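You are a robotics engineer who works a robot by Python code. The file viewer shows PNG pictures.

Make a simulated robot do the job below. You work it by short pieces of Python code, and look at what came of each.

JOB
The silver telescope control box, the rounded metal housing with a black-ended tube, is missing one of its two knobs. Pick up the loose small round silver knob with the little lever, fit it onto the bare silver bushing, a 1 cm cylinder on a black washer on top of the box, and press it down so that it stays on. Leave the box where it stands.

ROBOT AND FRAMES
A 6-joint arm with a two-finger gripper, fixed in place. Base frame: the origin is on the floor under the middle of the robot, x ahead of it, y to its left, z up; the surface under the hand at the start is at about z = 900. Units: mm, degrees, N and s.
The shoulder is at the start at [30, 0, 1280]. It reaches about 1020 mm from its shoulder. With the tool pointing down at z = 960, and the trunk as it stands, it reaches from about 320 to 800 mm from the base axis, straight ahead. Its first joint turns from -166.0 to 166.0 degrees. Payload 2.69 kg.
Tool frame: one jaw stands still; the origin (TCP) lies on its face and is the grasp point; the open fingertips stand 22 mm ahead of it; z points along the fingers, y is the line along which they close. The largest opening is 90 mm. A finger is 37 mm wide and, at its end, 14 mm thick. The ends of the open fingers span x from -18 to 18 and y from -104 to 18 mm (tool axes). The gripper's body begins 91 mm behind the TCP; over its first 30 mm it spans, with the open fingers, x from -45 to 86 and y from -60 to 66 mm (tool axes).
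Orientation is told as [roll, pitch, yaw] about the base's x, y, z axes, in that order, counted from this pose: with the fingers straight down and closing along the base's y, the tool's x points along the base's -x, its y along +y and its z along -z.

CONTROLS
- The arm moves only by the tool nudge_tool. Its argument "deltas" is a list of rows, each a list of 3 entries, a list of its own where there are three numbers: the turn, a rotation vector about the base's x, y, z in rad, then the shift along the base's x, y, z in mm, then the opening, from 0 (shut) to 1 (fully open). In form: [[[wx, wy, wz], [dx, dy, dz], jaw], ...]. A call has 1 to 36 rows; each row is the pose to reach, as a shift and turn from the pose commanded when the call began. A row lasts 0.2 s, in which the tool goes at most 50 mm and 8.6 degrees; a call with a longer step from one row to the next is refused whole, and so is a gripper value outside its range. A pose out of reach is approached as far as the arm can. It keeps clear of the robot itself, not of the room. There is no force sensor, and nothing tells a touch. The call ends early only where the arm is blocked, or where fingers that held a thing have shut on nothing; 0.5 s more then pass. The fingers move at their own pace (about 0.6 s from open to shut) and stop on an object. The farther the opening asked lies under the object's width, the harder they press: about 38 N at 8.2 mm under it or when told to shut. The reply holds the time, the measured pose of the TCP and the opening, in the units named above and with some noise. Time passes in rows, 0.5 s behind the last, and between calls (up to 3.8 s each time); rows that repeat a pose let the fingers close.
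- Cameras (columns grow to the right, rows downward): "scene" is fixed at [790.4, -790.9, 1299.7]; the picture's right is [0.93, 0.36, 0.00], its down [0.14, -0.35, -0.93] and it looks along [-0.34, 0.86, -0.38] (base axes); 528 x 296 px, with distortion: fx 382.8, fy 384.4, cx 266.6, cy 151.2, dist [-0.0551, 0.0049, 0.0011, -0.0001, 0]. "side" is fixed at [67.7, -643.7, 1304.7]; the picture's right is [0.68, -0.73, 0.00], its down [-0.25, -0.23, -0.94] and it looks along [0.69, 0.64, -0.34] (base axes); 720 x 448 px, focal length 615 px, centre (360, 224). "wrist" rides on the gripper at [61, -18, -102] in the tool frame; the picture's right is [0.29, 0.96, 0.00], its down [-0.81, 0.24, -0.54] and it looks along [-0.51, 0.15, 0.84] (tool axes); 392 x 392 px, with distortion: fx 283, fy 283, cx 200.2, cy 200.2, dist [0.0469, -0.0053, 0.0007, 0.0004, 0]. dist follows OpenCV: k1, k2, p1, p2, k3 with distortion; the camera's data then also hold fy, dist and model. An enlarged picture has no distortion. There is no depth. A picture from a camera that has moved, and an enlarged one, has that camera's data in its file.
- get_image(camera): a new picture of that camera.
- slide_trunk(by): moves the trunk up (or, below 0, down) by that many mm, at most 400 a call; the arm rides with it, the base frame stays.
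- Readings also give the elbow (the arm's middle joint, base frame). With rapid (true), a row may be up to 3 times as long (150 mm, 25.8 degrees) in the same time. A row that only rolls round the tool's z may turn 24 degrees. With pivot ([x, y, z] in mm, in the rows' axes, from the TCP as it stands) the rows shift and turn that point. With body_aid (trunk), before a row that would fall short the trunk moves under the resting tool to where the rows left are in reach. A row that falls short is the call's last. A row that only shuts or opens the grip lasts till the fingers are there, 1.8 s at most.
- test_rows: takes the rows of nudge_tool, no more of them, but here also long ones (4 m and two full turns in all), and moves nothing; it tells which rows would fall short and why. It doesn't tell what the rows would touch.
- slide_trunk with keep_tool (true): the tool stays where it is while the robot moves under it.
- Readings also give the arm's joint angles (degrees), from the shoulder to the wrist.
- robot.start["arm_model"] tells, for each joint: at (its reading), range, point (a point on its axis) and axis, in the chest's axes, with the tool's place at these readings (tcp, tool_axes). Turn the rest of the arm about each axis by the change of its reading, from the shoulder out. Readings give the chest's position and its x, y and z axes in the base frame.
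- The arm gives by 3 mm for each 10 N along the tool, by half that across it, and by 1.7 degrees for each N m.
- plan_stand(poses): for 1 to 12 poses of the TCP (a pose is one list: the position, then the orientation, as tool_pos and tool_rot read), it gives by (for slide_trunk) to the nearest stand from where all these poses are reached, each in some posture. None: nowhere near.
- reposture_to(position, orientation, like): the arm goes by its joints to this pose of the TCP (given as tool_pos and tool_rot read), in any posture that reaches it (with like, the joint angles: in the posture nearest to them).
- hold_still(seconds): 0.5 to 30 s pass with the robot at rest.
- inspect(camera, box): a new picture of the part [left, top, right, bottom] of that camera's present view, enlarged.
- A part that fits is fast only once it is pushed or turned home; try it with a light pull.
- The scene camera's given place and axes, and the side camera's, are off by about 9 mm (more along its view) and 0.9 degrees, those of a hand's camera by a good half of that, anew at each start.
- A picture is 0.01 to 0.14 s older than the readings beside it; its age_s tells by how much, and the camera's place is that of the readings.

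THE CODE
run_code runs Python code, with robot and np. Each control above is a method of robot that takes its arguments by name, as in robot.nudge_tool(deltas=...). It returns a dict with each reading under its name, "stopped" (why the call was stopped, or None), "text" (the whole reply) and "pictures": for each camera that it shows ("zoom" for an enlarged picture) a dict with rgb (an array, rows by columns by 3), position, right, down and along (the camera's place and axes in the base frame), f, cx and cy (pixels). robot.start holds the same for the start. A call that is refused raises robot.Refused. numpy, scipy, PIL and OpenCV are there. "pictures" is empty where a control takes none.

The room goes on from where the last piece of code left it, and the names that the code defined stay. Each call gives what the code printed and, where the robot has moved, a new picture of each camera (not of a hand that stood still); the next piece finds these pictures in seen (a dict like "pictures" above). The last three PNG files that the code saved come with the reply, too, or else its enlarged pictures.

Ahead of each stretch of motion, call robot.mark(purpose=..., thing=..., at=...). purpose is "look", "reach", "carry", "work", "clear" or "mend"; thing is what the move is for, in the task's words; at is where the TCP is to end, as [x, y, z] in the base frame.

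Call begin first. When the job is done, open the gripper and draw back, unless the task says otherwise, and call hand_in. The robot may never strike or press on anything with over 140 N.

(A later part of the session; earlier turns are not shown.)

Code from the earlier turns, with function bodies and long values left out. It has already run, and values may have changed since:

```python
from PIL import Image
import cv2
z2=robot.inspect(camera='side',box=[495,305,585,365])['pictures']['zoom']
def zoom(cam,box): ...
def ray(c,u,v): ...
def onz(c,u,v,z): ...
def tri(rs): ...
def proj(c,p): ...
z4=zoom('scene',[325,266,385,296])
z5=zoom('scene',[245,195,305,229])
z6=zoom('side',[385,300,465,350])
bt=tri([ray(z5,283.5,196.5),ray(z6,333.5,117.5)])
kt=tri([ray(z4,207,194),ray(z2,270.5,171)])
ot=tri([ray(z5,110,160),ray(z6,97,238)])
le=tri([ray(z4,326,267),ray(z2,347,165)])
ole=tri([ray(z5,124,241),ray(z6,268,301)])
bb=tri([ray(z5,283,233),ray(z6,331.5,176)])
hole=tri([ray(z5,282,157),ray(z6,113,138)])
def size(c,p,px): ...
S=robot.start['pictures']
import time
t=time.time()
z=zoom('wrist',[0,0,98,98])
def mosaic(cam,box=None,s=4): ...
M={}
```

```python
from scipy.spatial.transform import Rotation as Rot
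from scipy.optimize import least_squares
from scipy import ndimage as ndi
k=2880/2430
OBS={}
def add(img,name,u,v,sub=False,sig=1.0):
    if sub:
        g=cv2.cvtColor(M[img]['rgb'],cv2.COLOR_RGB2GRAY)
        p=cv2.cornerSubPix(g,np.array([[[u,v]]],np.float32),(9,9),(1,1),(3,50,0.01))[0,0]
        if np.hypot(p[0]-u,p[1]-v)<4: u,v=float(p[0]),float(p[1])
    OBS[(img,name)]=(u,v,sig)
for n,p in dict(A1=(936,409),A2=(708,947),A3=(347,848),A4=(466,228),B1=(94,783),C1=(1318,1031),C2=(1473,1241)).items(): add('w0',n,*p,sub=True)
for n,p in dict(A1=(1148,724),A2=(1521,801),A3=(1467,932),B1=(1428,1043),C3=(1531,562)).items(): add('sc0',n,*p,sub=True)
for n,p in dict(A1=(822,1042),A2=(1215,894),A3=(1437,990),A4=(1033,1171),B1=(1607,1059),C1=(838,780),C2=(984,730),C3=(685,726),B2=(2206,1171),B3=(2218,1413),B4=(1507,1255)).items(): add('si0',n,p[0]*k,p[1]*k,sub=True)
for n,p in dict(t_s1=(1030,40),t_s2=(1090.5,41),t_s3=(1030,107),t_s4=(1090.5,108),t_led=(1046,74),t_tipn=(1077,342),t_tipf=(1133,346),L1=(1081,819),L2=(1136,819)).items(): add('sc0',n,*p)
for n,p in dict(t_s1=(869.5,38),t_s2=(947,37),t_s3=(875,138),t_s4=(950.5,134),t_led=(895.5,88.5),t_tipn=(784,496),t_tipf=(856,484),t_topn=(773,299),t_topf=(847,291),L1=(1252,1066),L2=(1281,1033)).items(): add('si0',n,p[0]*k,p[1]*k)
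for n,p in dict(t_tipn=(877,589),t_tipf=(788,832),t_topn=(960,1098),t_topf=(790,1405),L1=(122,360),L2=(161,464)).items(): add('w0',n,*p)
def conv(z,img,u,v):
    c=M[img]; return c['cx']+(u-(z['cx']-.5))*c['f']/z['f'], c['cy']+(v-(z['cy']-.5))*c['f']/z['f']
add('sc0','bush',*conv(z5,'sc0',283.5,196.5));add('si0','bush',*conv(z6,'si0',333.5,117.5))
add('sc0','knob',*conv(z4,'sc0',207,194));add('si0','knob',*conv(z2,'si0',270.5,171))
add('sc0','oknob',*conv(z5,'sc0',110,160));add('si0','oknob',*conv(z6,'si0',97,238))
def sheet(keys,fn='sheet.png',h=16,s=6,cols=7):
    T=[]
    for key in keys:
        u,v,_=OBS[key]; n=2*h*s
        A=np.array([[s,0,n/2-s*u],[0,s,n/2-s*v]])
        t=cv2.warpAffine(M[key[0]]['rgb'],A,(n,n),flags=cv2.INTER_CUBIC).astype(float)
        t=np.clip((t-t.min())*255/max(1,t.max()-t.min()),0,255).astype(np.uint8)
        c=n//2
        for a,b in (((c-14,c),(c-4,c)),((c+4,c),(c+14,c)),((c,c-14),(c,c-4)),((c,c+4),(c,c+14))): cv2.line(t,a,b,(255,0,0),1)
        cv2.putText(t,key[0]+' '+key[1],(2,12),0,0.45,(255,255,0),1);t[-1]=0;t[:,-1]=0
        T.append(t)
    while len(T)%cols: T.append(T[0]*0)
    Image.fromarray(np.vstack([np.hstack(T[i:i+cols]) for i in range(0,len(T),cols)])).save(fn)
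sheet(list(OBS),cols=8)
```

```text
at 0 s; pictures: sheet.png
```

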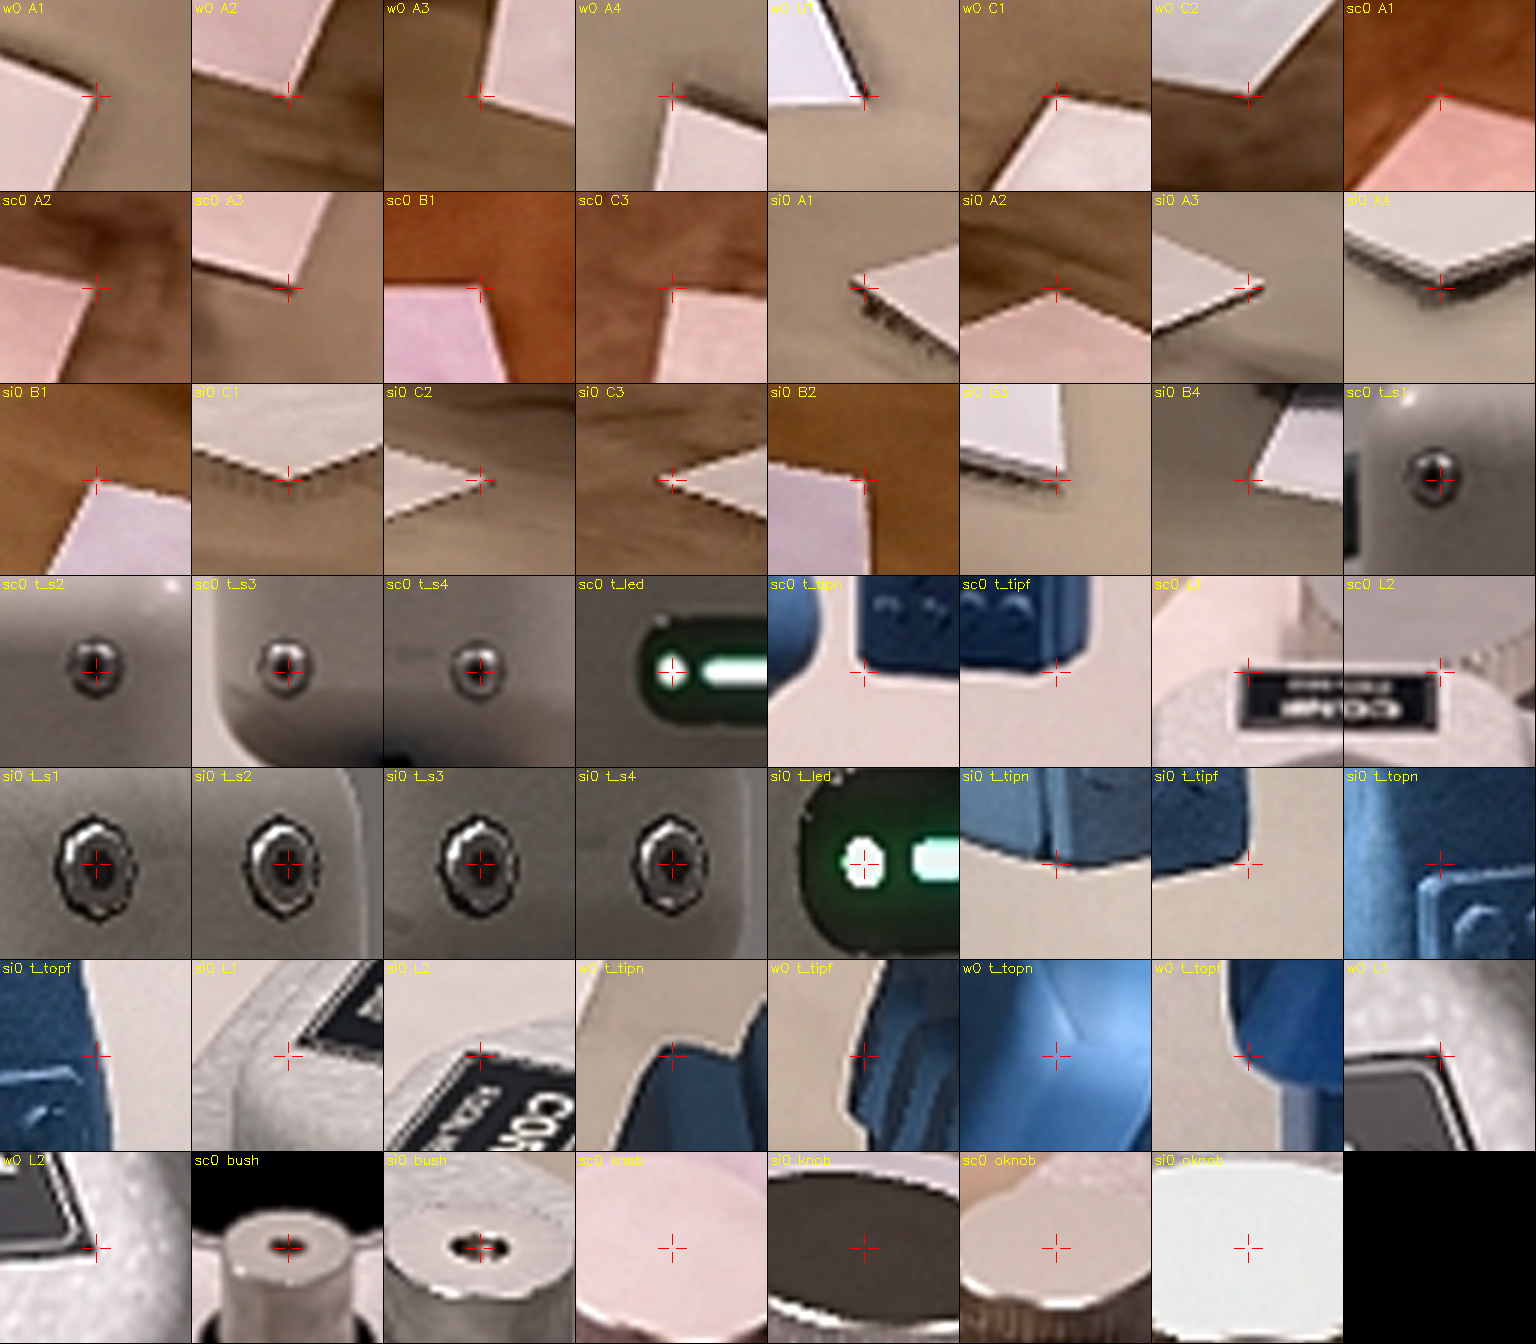

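```python
def adj(img,n,du,dv,s=6):
    u,v,g=OBS[(img,n)];OBS[(img,n)]=(u+du/s,v+dv/s,g)
for a in [('w0','B1',2,7),('w0','A3',0,3),('sc0','A3',2,-4),('si0','A1',-12,-5),('si0','A3',14,-2),('si0','A4',0,-13),('si0','C2',14,0),('si0','C3',-16,0),('si0','B3',10,-7),('si0','B4',4,3),('si0','B1',-3,0),('si0','L1',6,-9),('si0','L2',-10,-5),('sc0','t_s2',0,-4),('sc0','t_s3',-3,-4),('sc0','t_s1',-4,-2),('si0','t_topn',-14,10),('si0','t_topf',-14,12),('si0','t_tipn',14,0),('sc0','t_tipf',-14,0),('w0','t_tipn',-10,-6)]: adj(*a)
R0=np.diag([-1.,1,-1])
def Rtool(rpy): return Rot.from_euler('xyz',rpy,degrees=True).as_matrix()@R0
def camR(c):
    A=np.array([c['right'],c['down'],c['along']]).T;U,_,V=np.linalg.svd(A);return U@V
POSE={0:(np.array(robot.start['tool_pos'],float),Rtool(robot.start['tool_rot']))}
for kk in ('w0','sc0','si0'): M[kk]['stop']=0
Rwc=POSE[0][1].T@camR(M['w0']); pwc=POSE[0][1].T@(M['w0']['position']-POSE[0][0]); print(Rwc.T*100,pwc)
PRI={'t_tipn':([18,0.5,22],[.7,.7,.7]),'t_tipf':([-18,0.5,22],[.7,.7,.7]),'t_topn':([18,0.5,-50],[.7,.7,30]),'t_topf':([-18,0.5,-50],[.7,.7,30])}
for kk in list(OBS):
    if kk[1] in PRI: OBS[kk]=OBS[kk][:2]+((8 if 'top' in kk[1] else 4) if kk[0]=='w0' else 2,)
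PLANE=['A1','A2','A3','A4','B1','B2','B3','B4','C1','C2','C3']
PTS={}
def BA(ps=0.3,rs=0.08,verbose=True):
    global CAMOFF,POSEF,ZT,COV
    names=sorted({n for _,n in OBS}); stops=sorted(POSE); imgs=sorted({i for i,_ in OBS})
    def unpack(x):
        co={c:x[6*i:6*i+6] for i,c in enumerate(['scene','side','wrist'])}
        po={}
        for i,s in enumerate(stops):
            d=x[18+6*i:24+6*i]; po[s]=(POSE[s][0]+d[:3],Rot.from_rotvec(np.radians(d[3:])).as_matrix()@POSE[s][1])
        o=18+6*len(stops)
        return co,po,x[o],{n:x[o+1+3*i:o+4+3*i] for i,n in enumerate(names)}
    def res(x,det=False):
        co,po,zt,P=unpack(x); C={i:calc(M[i],co,po) for i in imgs}; r=[];D={}
        for (i,n),(u,v,sg) in OBS.items():
            p=P[n]
            if n.startswith('t_'): t,R=po[M[i]['stop']]; p=t+R@p
            e=proj(C[i],p)-[u,v]; r+=list(e/sg); D[(i,n)]=e
        for c,(a,b) in dict(scene=(6,.55),side=(6,.55),wrist=(3,.3)).items(): r+=list(co[c][:3]/a)+list(co[c][3:]/b)
        for i,s in enumerate(stops): d=x[18+6*i:24+6*i]; r+=list(d[:3]/ps)+list(d[3:]/rs)
        for n in names:
            if n in PRI: r+=list((P[n]-PRI[n][0])/PRI[n][1])
            if n in PLANE: r.append((P[n][2]-zt)/0.25)
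        return D if det else np.array(r)
    x0=[0]*(18+6*len(stops))+[895]
    for n in names:
        if n in PTS: x0+=list(PTS[n]);continue
        rs_=[]
        for (i,m),(u,v,_) in OBS.items():
            if m==n:
                o,d=ray(M[i],u,v)
                if n.startswith('t_'): t,R=POSE[M[i]['stop']];o=R.T@(o-t);d=R.T@d
                rs_.append((o,d))
        if len(rs_)>1: x0+=list(tri(rs_)[0])
        else: o,d=rs_[0]; x0+=list(o+d*(895-o[2])/d[2])
    so=least_squares(res,np.array(x0,float),loss='soft_l1',f_scale=2.5)
    CAMOFF,POSEF,ZT,P=unpack(so.x); PTS.update(P)
    sd=np.sqrt(np.diag(np.linalg.pinv(so.jac.T@so.jac)));o=18+6*len(stops)
    if verbose:
        print('cost',so.cost,'table',ZT,sd[o]);print(CAMOFF,sd[12:18])
        for i,s in enumerate(stops): print('stop',s,so.x[18+6*i:24+6*i])
        for i,n in enumerate(names):
            if not n.startswith('f'): print(n,P[n],sd[o+1+3*i:o+4+3*i])
        print('big',{k:v for k,v in res(so.x,True).items() if np.linalg.norm(v)>1.8*OBS[k][2]})
def calc(m,co=None,po=None):
    co=co or CAMOFF; po=po or POSEF; d=co[m['cam']]; dR=Rot.from_rotvec(np.radians(d[3:])).as_matrix()
    if m['cam']=='wrist':
        t,R=po[m['stop']] if m['stop'] in po else POSE[m['stop']]; p=t+R@(pwc+d[:3]); A=R@dR@Rwc
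    else: p=m['position']+d[:3]; A=dR@camR(m)
    return dict(position=p,right=A[:,0],down=A[:,1],along=A[:,2],f=m['f'],cx=m['cx'],cy=m['cy'])
BA()
```

```text
[[ 28.79  95.77  -0.13]
 [-80.88  24.25 -53.58]
 [-51.28  15.53  84.43]] [  60.68  -18.6  -101.69]
cost 602.6095202638903 table 898.1029965031089 1.7499954460928018
{'scene': array([-8.01, -9.03, 11.62,  0.49,  0.21,  0.53]), 'side': array([-2.73, -5.68, -3.11,  0.16, -0.01,  0.53]), 'wrist': array([-5.18, -1.01, 14.44, -0.05, -0.09,  0.07])} [0.84 0.59 1.1  0.17 0.15 0.21]
stop 0 [ 0.02  0.03 -0.02 -0.   -0.    0.  ]
A1 [513.73   4.32 898.03] [1.08 1.13 1.75]
A2 [736.77 -10.56 898.18] [2.01 1.5  1.76]
A3 [ 727.67 -152.71  898.04] [1.93 1.43 1.76]
A4 [ 504.72 -138.17  898.13] [1.09 1.1  1.74]
B1 [ 724.98 -242.62  898.1 ] [1.99 1.71 1.77]
B2 [ 802.31 -452.32  898.1 ] [3.07 2.8  1.77]
B3 [ 659.37 -506.32  898.1 ] [2.43 2.94 1.77]
B4 [ 579.79 -297.72  898.1 ] [1.58 1.8  1.77]
C1 [705.88 248.   898.27] [2.37 3.05 1.77]
C2 [810.67 391.07 897.93] [3.61 4.85 1.77]
C3 [699.83 395.44 898.15] [2.62 4.07 1.77]
L1 [ 550.91 -205.2   949.21] [1.19 1.3  1.47]
L2 [ 575.33 -195.86  949.47] [1.23 1.28 1.47]
bush [ 583.98 -255.94  958.12] [1.4  1.57 1.44]
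knob [ 725.64 -320.79  905.34] [2.1  2.05 1.78]
oknob [ 543.55 -249.71  954.2 ] [1.29 1.53 1.46]
t_led [   8.21  -64.18 -117.2 ] [0.99 1.24 1.07]
t_s1 [  16.82  -63.5  -132.24] [1.   1.27 1.14]
t_s2 [ -13.74  -63.88 -132.29] [1.03 1.25 1.14]
t_s3 [  16.9   -63.68 -102.59] [0.97 1.22 1.  ]
t_s4 [ -13.83  -63.5  -102.61] [1.  1.2 1. ]
t_tipf [-15.85   0.46  22.09] [0.76 0.5  0.58]
t_tipn [16.27  0.26 21.62] [0.72 0.49 0.59]
t_topf [-16.66   1.17 -45.55] [0.76 0.56 0.93]
t_topn [ 16.6    0.39 -47.12] [0.72 0.52 0.92]
big {('w0', 'C1'): array([ 1.95, -0.06]), ('w0', 'C2'): array([-4.38,  0.11]), ('si0', 'C1'): array([2.44, 2.76]), ('si0', 'C2'): array([-174.43,  -50.11]), ('sc0', 't_tipf'): array([4.97, 1.47])}
at 0 s; pictures: none, as the robot has not moved
```

```python
add('si0','C2',830*k,682*k,sub=True)
PRI={'t_tipn':([15.5,0.5,22],[1,.7,.7]),'t_tipf':([-15.5,0.5,22],[1,.7,.7]),'t_topn':([15.5,0.5,-50],[1,.7,30]),'t_topf':([-15.5,0.5,-50],[1,.7,30])}
BA()
p0=POSE[0][0]
for tgt in [[726,-311,921],[730,-315,918],[735,-315,918],[740,-315,918]]:
    print(tgt,robot.test_rows(deltas=[[[0,0,0],list(np.array(tgt)-p0),0.4]])['text'], robot.plan_stand(poses=[tgt+[0,0,0]])['text'])
```

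```text
cost 19.892671086020027 table 898.02707538051 1.6200105464818118
{'scene': array([-7.47, -5.4 , 13.48,  0.32,  0.1 ,  0.55]), 'side': array([-1.73,  0.49, -1.87, -0.02,  0.04,  0.33]), 'wrist': array([-5.6 , -1.43, 15.38, -0.32, -0.26, -0.06])} [0.77 0.57 1.04 0.16 0.14 0.21]
stop 0 [ 0.02  0.01 -0.02  0.02 -0.02  0.01]
A1 [515.16   5.71 897.95] [0.97 1.06 1.62]
A2 [738.29  -8.82 898.03] [1.81 1.44 1.63]
A3 [ 728.99 -150.68  897.94] [1.75 1.37 1.63]
A4 [ 506.16 -136.25  898.2 ] [1.   1.02 1.62]
B1 [ 726.26 -240.25  898.02] [1.81 1.61 1.64]
B2 [ 803.89 -449.94  898.03] [2.88 2.6  1.64]
B3 [ 661.14 -503.37  898.03] [2.3  2.7  1.64]
B4 [ 581.43 -294.8   898.03] [1.48 1.65 1.64]
C1 [708.29 250.68 898.01] [2.16 2.8  1.64]
C2 [813.   398.69 898.05] [3.24 4.3  1.64]
C3 [700.88 392.62 898.02] [2.46 3.82 1.64]
L1 [ 552.03 -203.03  949.45] [1.09 1.2  1.37]
L2 [ 576.41 -193.77  949.68] [1.13 1.18 1.37]
bush [ 585.1  -253.45  958.28] [1.29 1.44 1.35]
knob [ 726.76 -318.46  905.56] [1.94 1.91 1.66]
oknob [ 544.7  -247.17  954.38] [1.2  1.4  1.37]
t_led [   7.22  -61.92 -116.54] [0.88 1.1  1.01]
t_s1 [  15.82  -61.22 -131.52] [0.89 1.13 1.07]
t_s2 [ -14.7   -61.6  -131.56] [0.92 1.12 1.07]
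t_s3 [  15.88  -61.44 -101.98] [0.87 1.09 0.95]
t_s4 [ -14.8   -61.27 -101.98] [0.89 1.07 0.95]
t_tipf [-15.57   0.5   21.92] [0.65 0.49 0.58]
t_tipn [15.39  0.5  21.82] [0.63 0.48 0.58]
t_topf [-15.25   0.59 -45.7 ] [0.73 0.52 0.88]
t_topn [ 15.69   0.55 -46.3 ] [0.68 0.51 0.88]
big {}
[726, -311, 921] every row is in reach by: None
[730, -315, 918] every row is in reach by: None
[735, -315, 918] every row is in reach by: None
[740, -315, 918] every row is in reach by: None
at 0 s; pictures: scene, wrist, side
```

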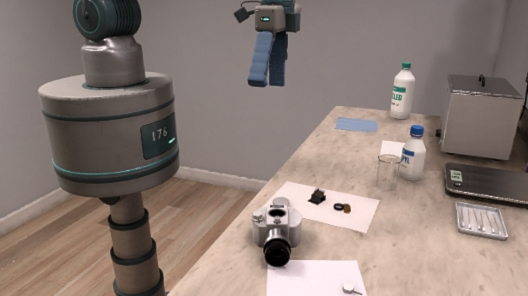

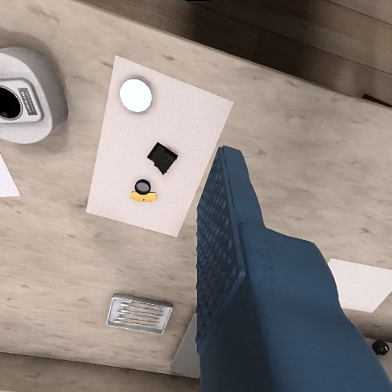

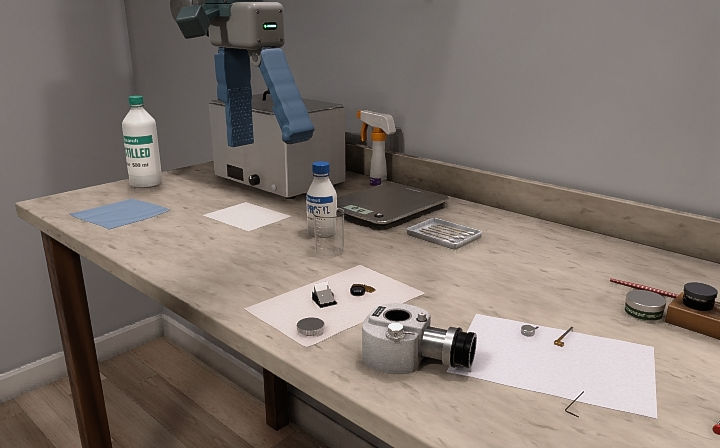

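```python
Csc,Csi=calc(M['sc0']),calc(M['si0'])
le=tri([ray(Csc,*conv(z4,'sc0',326,267)),ray(Csi,*conv(z2,'si0',347,165))]);d=le[0]-PTS['knob'];print('lever',le,d,np.degrees(np.arctan2(d[1],d[0])))
print('brass',onz(Csi,*conv(z2,'si0',463,292),ZT),onz(Csi,*conv(z2,'si0',598,170),ZT+2))
LOG=[]
def go(d,rv=(0,0,0),jaw=None,n=6,jaw0=None,hold=0,**kw):
    global JAW,last
    if jaw is None: jaw=JAW
    j0=JAW if jaw0 is None else jaw0
    rows=[]
    for i in range(1,n+1):
        t=i/n;s=t*t*(3-2*t)
        rows.append([[float(a) for a in np.radians(rv)*s],[float(a) for a in np.array(d)*s],float(j0+(jaw-j0)*s)])
    rows+=[rows[-1]]*hold
    last=robot.nudge_tool(deltas=rows,**kw);JAW=jaw;LOG.append((d,rv,last));print(last['text']);return last
JAW=1.0
robot.mark(purpose='reach',thing='loose small round silver knob with the little lever',at=[727,-307,921])
r=go([610-500.9,-170+39.8,1080-1161.8],rv=(0,0,-2.5),jaw=0.6,n=6)
def snap(s,r,wb=None,scb=None,sib=None):
    POSE[s]=(np.array(r['tool_pos'],float),Rtool(r['tool_rot']))
    for a,c,b in (('w','wrist',wb),('sc','scene',scb),('si','side',sib)):
        M[a+str(s)]=mosaic(c,b);M[a+str(s)]['stop']=s;Image.fromarray(M[a+str(s)]['rgb']).save(a+str(s)+'.png')
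snap(1,r,None,[220,0,400,200],[290,0,500,260])
```

```text
lever (array([ 748.47, -321.95,  899.38]), [0.15639522175491383, 0.1563952217551484]) [21.71 -3.48 -6.18] -9.118539896660538
brass [ 724.66 -356.24  898.03] [ 775.83 -355.62  900.03]
t: 2.4
tool_pos: [605.5, -169.7, 1079.0]
tool_rot: [0.2, -0.1, -2.2]
opening: 53.6
joint angles: [16.5, 42.0, 0.0, 92.6, 0.2, 45.2, -14.4]
elbow: [321.4, -86.3, 1555.2]
joints allow a turn about the tool's z of: [180.0, -150.0]
trunk travel left (down, up): [-348.0, 192.0]
chest position: [4.4, -0.8, 1279.5]
chest axes: [[1.0, 0.0, -0.0034], [0.0, 1.0, 0.0008], [0.0034, -0.0008, 1.0]]
at 2 s; pictures: scene, wrist, side, w1.png, sc1.png, si1.png
```

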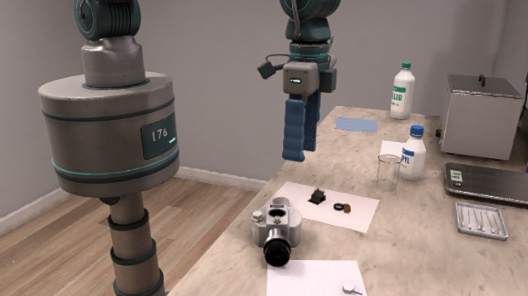

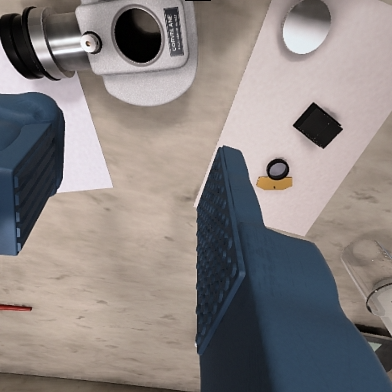

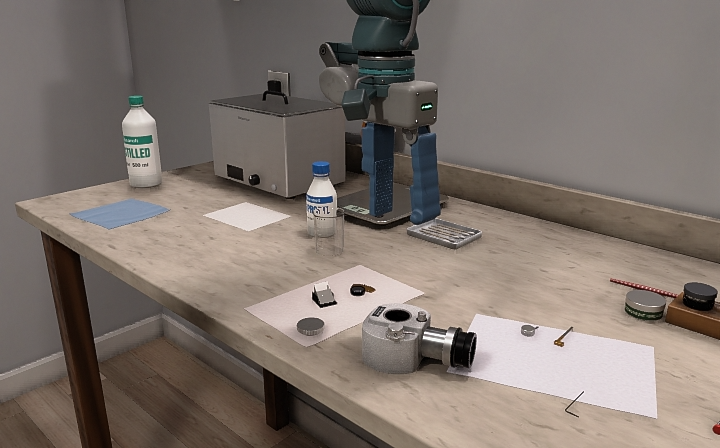

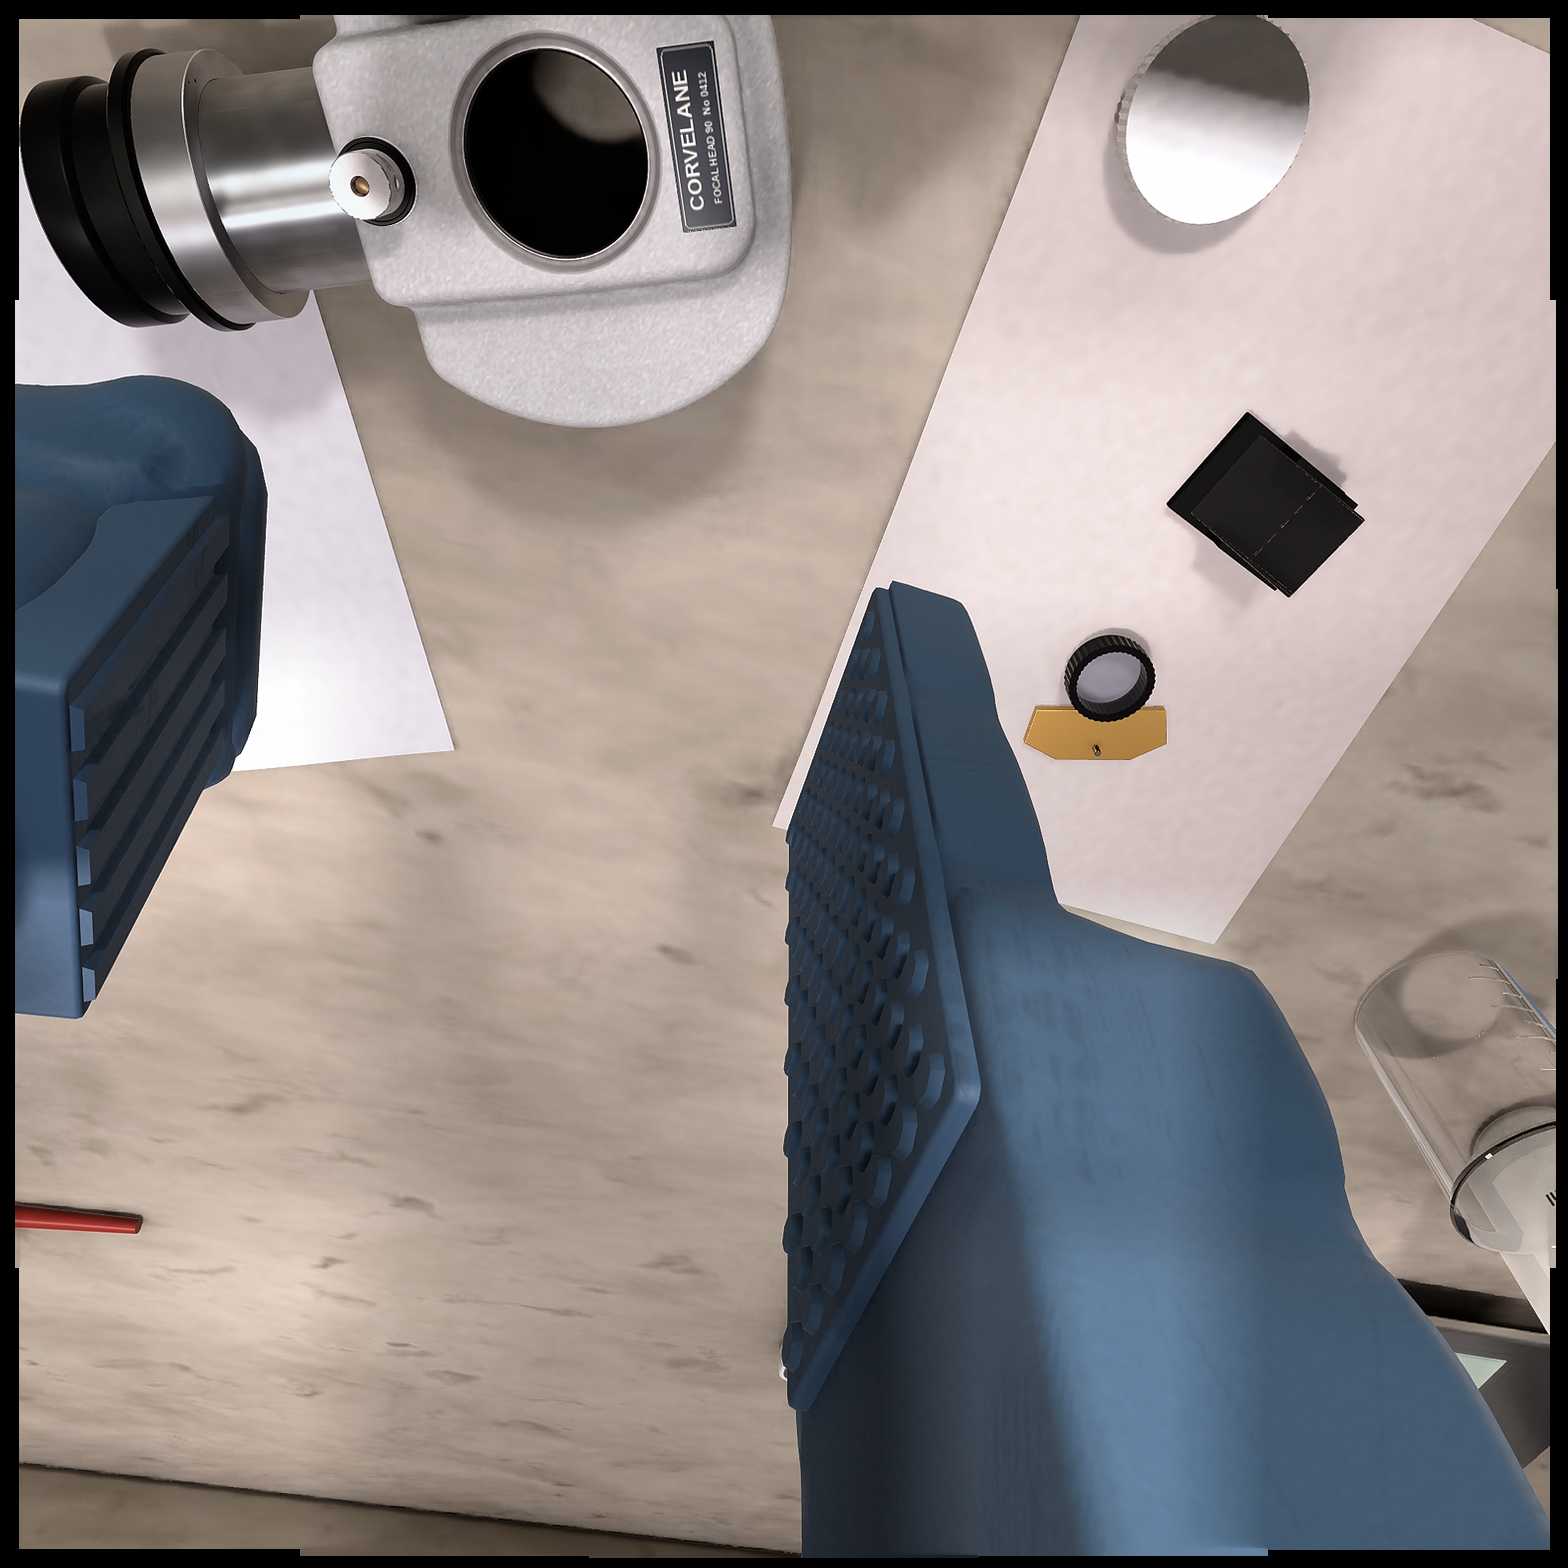

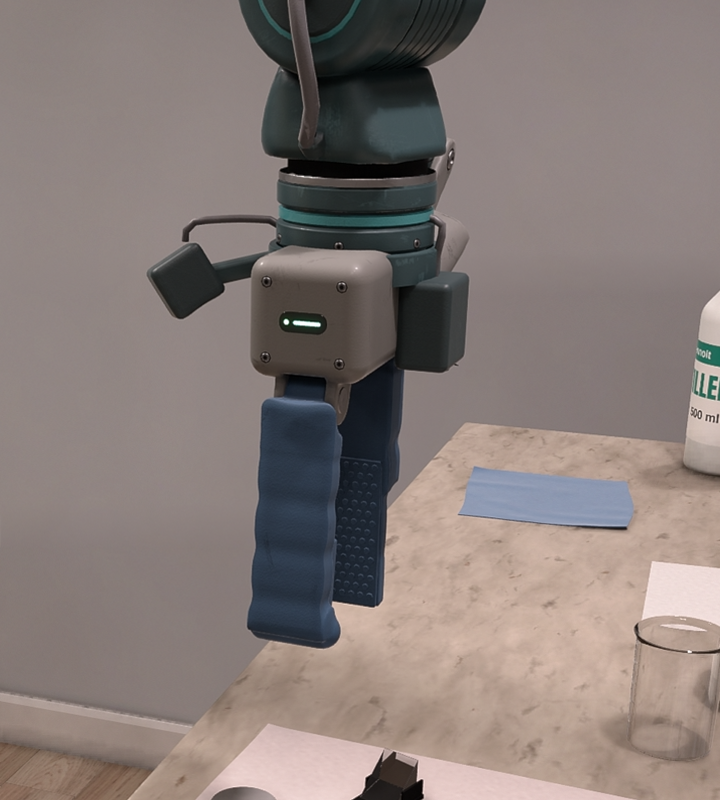

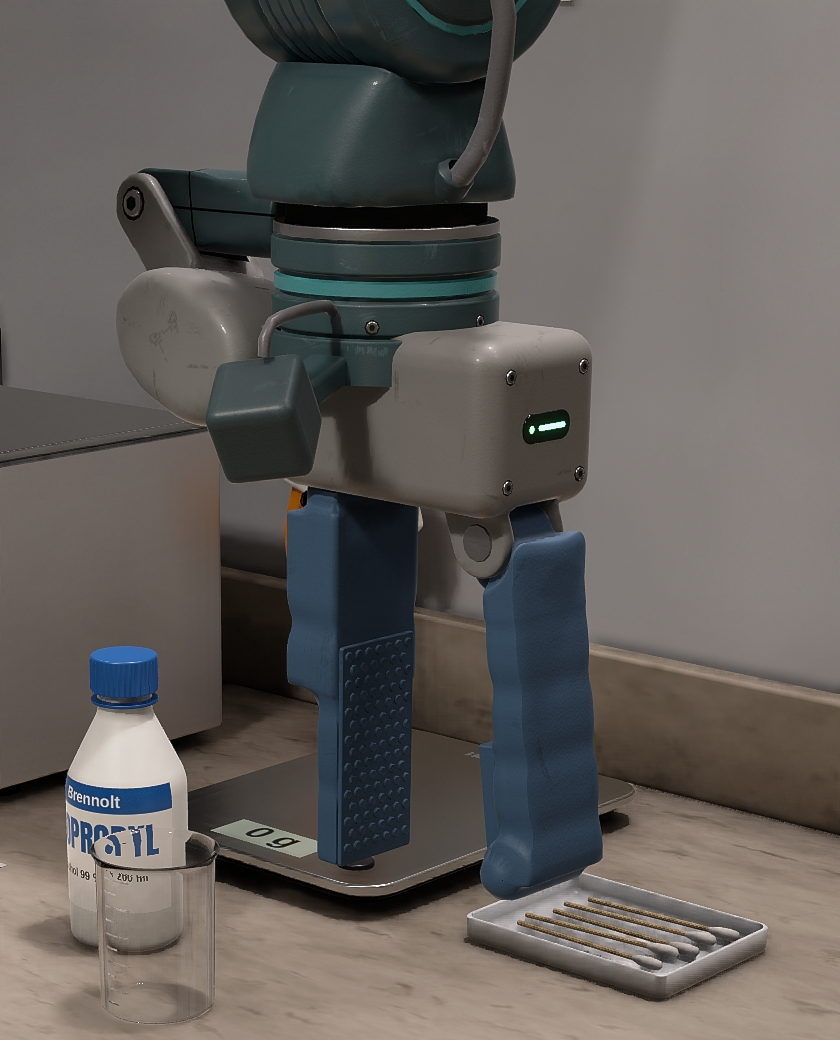

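```python
for n,p in dict(A2=(1215,944),A3=(773,826),B1=(454,750)).items(): add('w1',n,*p,sub=True)
for n,p in dict(L1=(714,41),L2=(736,226),bush=(360,185.5)).items(): add('w1',n,*p)
for n,p in dict(t_s1=(266.5,282),t_s2=(342,287),t_s3=(265,357.5),t_s4=(339,364),t_led=(286,321.5)).items(): add('sc1',n,*p)
for n,p in dict(t_s1=(511,377.5),t_s2=(584,367),t_s3=(507.5,487.5),t_s4=(579,474),t_led=(531.5,429.5)).items(): add('si1',n,*p)
for n,p in dict(t_tipn=(341,866),t_tipf=(409,843),t_topn=(342,649),t_topf=(412,631)).items(): add('si1',n,*p,sig=2)
def led(img):
    u,v,s=OBS[(img,'t_led')];a=M[img]['rgb'];x0,y0=int(u)-12,int(v)-12
    g=a[y0:y0+25,x0:x0+25,0].astype(float);lab,_=ndi.label(g>140);m=ndi.binary_dilation(lab==lab[12,12]);w=np.clip(g-50,0,170)*m
    cy,cx=ndi.center_of_mass(w);OBS[(img,'t_led')]=(x0+cx,y0+cy,0.4)
for i in ('sc0','si0','sc1','si1'): led(i)
sheet([k_ for k_ in OBS if k_[0].endswith('1')],cols=8)
BA()
a=mosaic('side',[360,170,450,235],6);b=mosaic('wrist',[0,80,100,270],6)
def gam(x,g=0.6,s=1): return cv2.resize((255*(x/255.)**g).astype(np.uint8),None,fx=s,fy=s,interpolation=cv2.INTER_CUBIC)
M['si1z']=a;a['stop']=1;M['w1z']=b;b['stop']=1
Image.fromarray(gam(a['rgb'],0.6,2.5)).save('a.png');Image.fromarray(gam(b['rgb'])).save('b.png')
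```

```text
cost 31.095566929725326 table 901.1691222978437 0.8858061201956373
{'scene': array([-14.42,   5.67,   9.11,   0.4 ,   0.19,   0.36]), 'side': array([ 3.52, 10.94, -4.56,  0.04,  0.14,  0.2 ]), 'wrist': array([-6.45, -1.2 , 16.83, -0.37, -0.18,  0.05])} [0.67 0.49 0.78 0.12 0.13 0.15]
stop 0 [-0.32  0.25 -0.34  0.07 -0.01 -0.02]
stop 1 [ 0.34 -0.29  0.33 -0.04  0.    0.02]
A1 [514.31   5.66 901.18] [0.9  0.82 0.89]
A2 [733.89  -9.26 901.15] [1.14 0.97 0.9 ]
A3 [ 724.31 -148.99  901.03] [1.01 0.78 0.9 ]
A4 [ 505.04 -134.23  901.42] [0.82 0.71 0.89]
B1 [ 721.33 -237.14  901.05] [1.   0.8  0.91]
B2 [ 796.2  -444.04  901.17] [1.82 1.16 0.92]
B3 [ 656.06 -496.15  901.17] [1.54 1.12 0.92]
B4 [ 578.64 -290.56  901.17] [1.08 0.84 0.92]
C1 [705.34 246.78 901.16] [1.63 1.69 0.92]
C2 [808.99 392.56 901.19] [2.36 2.55 0.92]
C3 [698.47 387.   901.19] [1.88 2.47 0.92]
L1 [ 549.98 -200.13  951.94] [0.78 0.64 0.82]
L2 [ 574.2  -191.1   952.06] [0.78 0.63 0.82]
bush [ 582.55 -249.78  960.41] [0.8  0.69 0.81]
knob [ 721.63 -314.2   908.29] [1.09 0.91 0.97]
oknob [ 542.76 -243.6   956.72] [0.85 0.79 0.85]
t_led [   7.09  -61.03 -114.56] [0.74 0.7  0.68]
t_s1 [  15.49  -60.4  -129.1 ] [0.78 0.77 0.71]
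t_s2 [ -14.59  -60.66 -129.05] [0.79 0.76 0.71]
t_s3 [  15.56  -60.47 -100.1 ] [0.76 0.73 0.68]
t_s4 [ -14.53  -60.47 -100.  ] [0.77 0.73 0.68]
t_tipf [-15.3    0.48  21.9 ] [0.63 0.48 0.56]
t_tipn [15.21  0.44 21.77] [0.61 0.47 0.56]
t_topf [-15.06   0.54 -44.79] [0.7  0.51 0.72]
t_topn [ 15.39   0.48 -45.24] [0.66 0.5  0.73]
big {}
at 2 s; pictures: sheet.png, a.png, b.png
```

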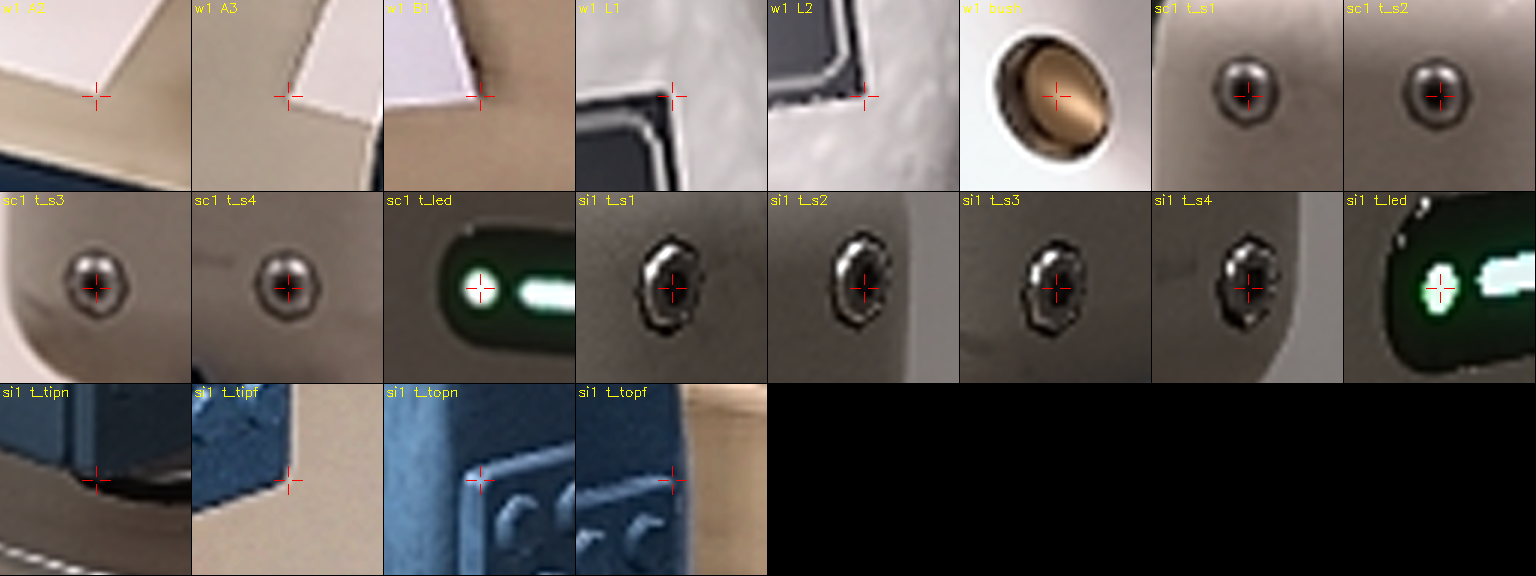

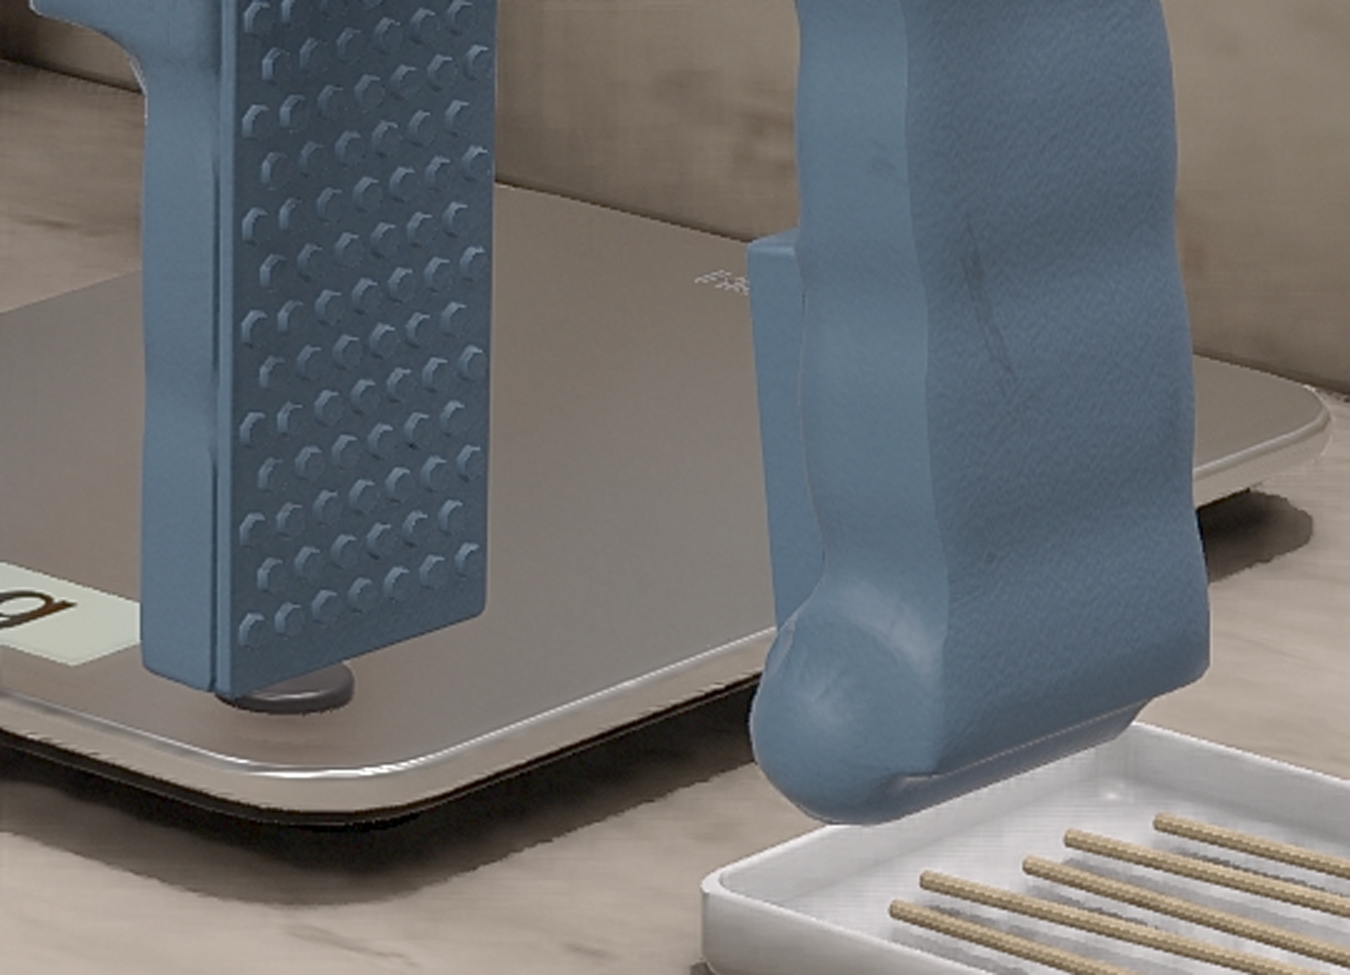

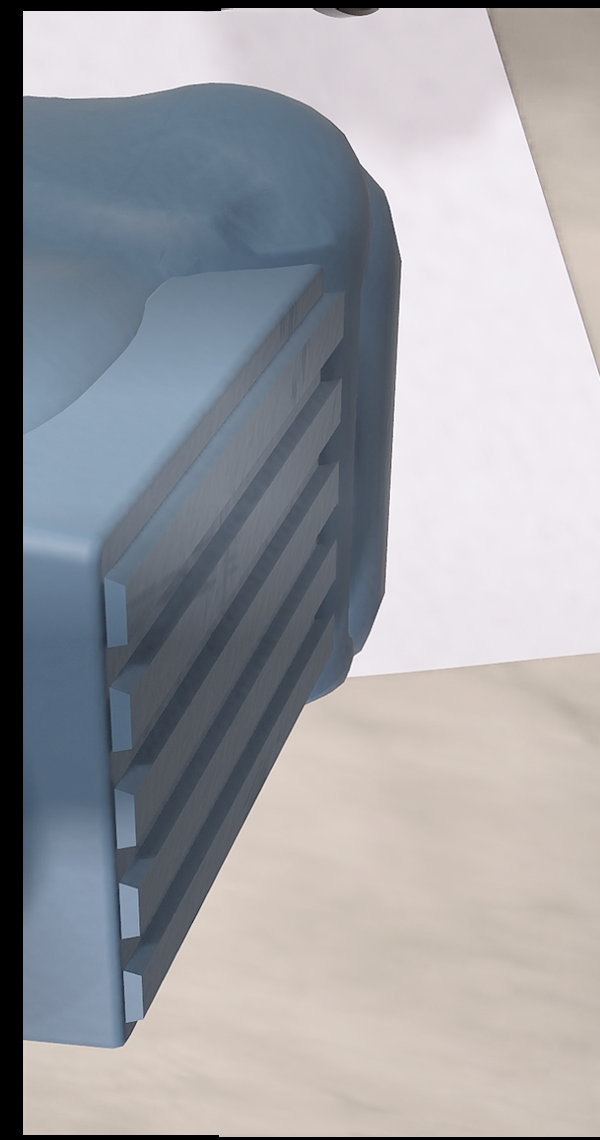

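```python
adj('w1','B1',0,7);adj('w1','A3',-3,3);adj('w1','L1',-2,-5);adj('w1','L2',-2,2);adj('w1','bush',-2,1)
yaw=12;e2=np.array([-np.sin(np.radians(yaw)),np.cos(np.radians(yaw)),0])
tgt=PTS['knob']+12*e2;tgt[2]=952;print(tgt)
robot.mark(purpose='reach',thing='loose small round silver knob with the little lever',at=[float(tgt[0]),float(tgt[1]),924])
r=go(tgt-np.array(last['tool_pos']),rv=(0,0,14.4),jaw=0.3,n=8)
snap(2,r,None,[280,130,420,296],[450,130,610,370])
```

```text
[ 719.13 -302.47  952.  ]
t: 4.4
tool_pos: [721.4, -303.4, 951.3]
tool_rot: [0.0, 0.1, 11.6]
opening: 27.7
joint angles: [23.7, 75.7, 0.0, 43.4, 0.0, 60.7, -35.3]
elbow: [397.9, -163.4, 1340.8]
joints allow a turn about the tool's z of: [200.0, -130.0]
trunk travel left (down, up): [-348.0, 192.0]
chest position: [6.1, -2.3, 1277.8]
chest axes: [[1.0, 0.0, -0.0042], [0.0, 1.0, 0.0017], [0.0042, -0.0017, 1.0]]
at 4 s; pictures: scene, wrist, side, w2.png, sc2.png, si2.png
```

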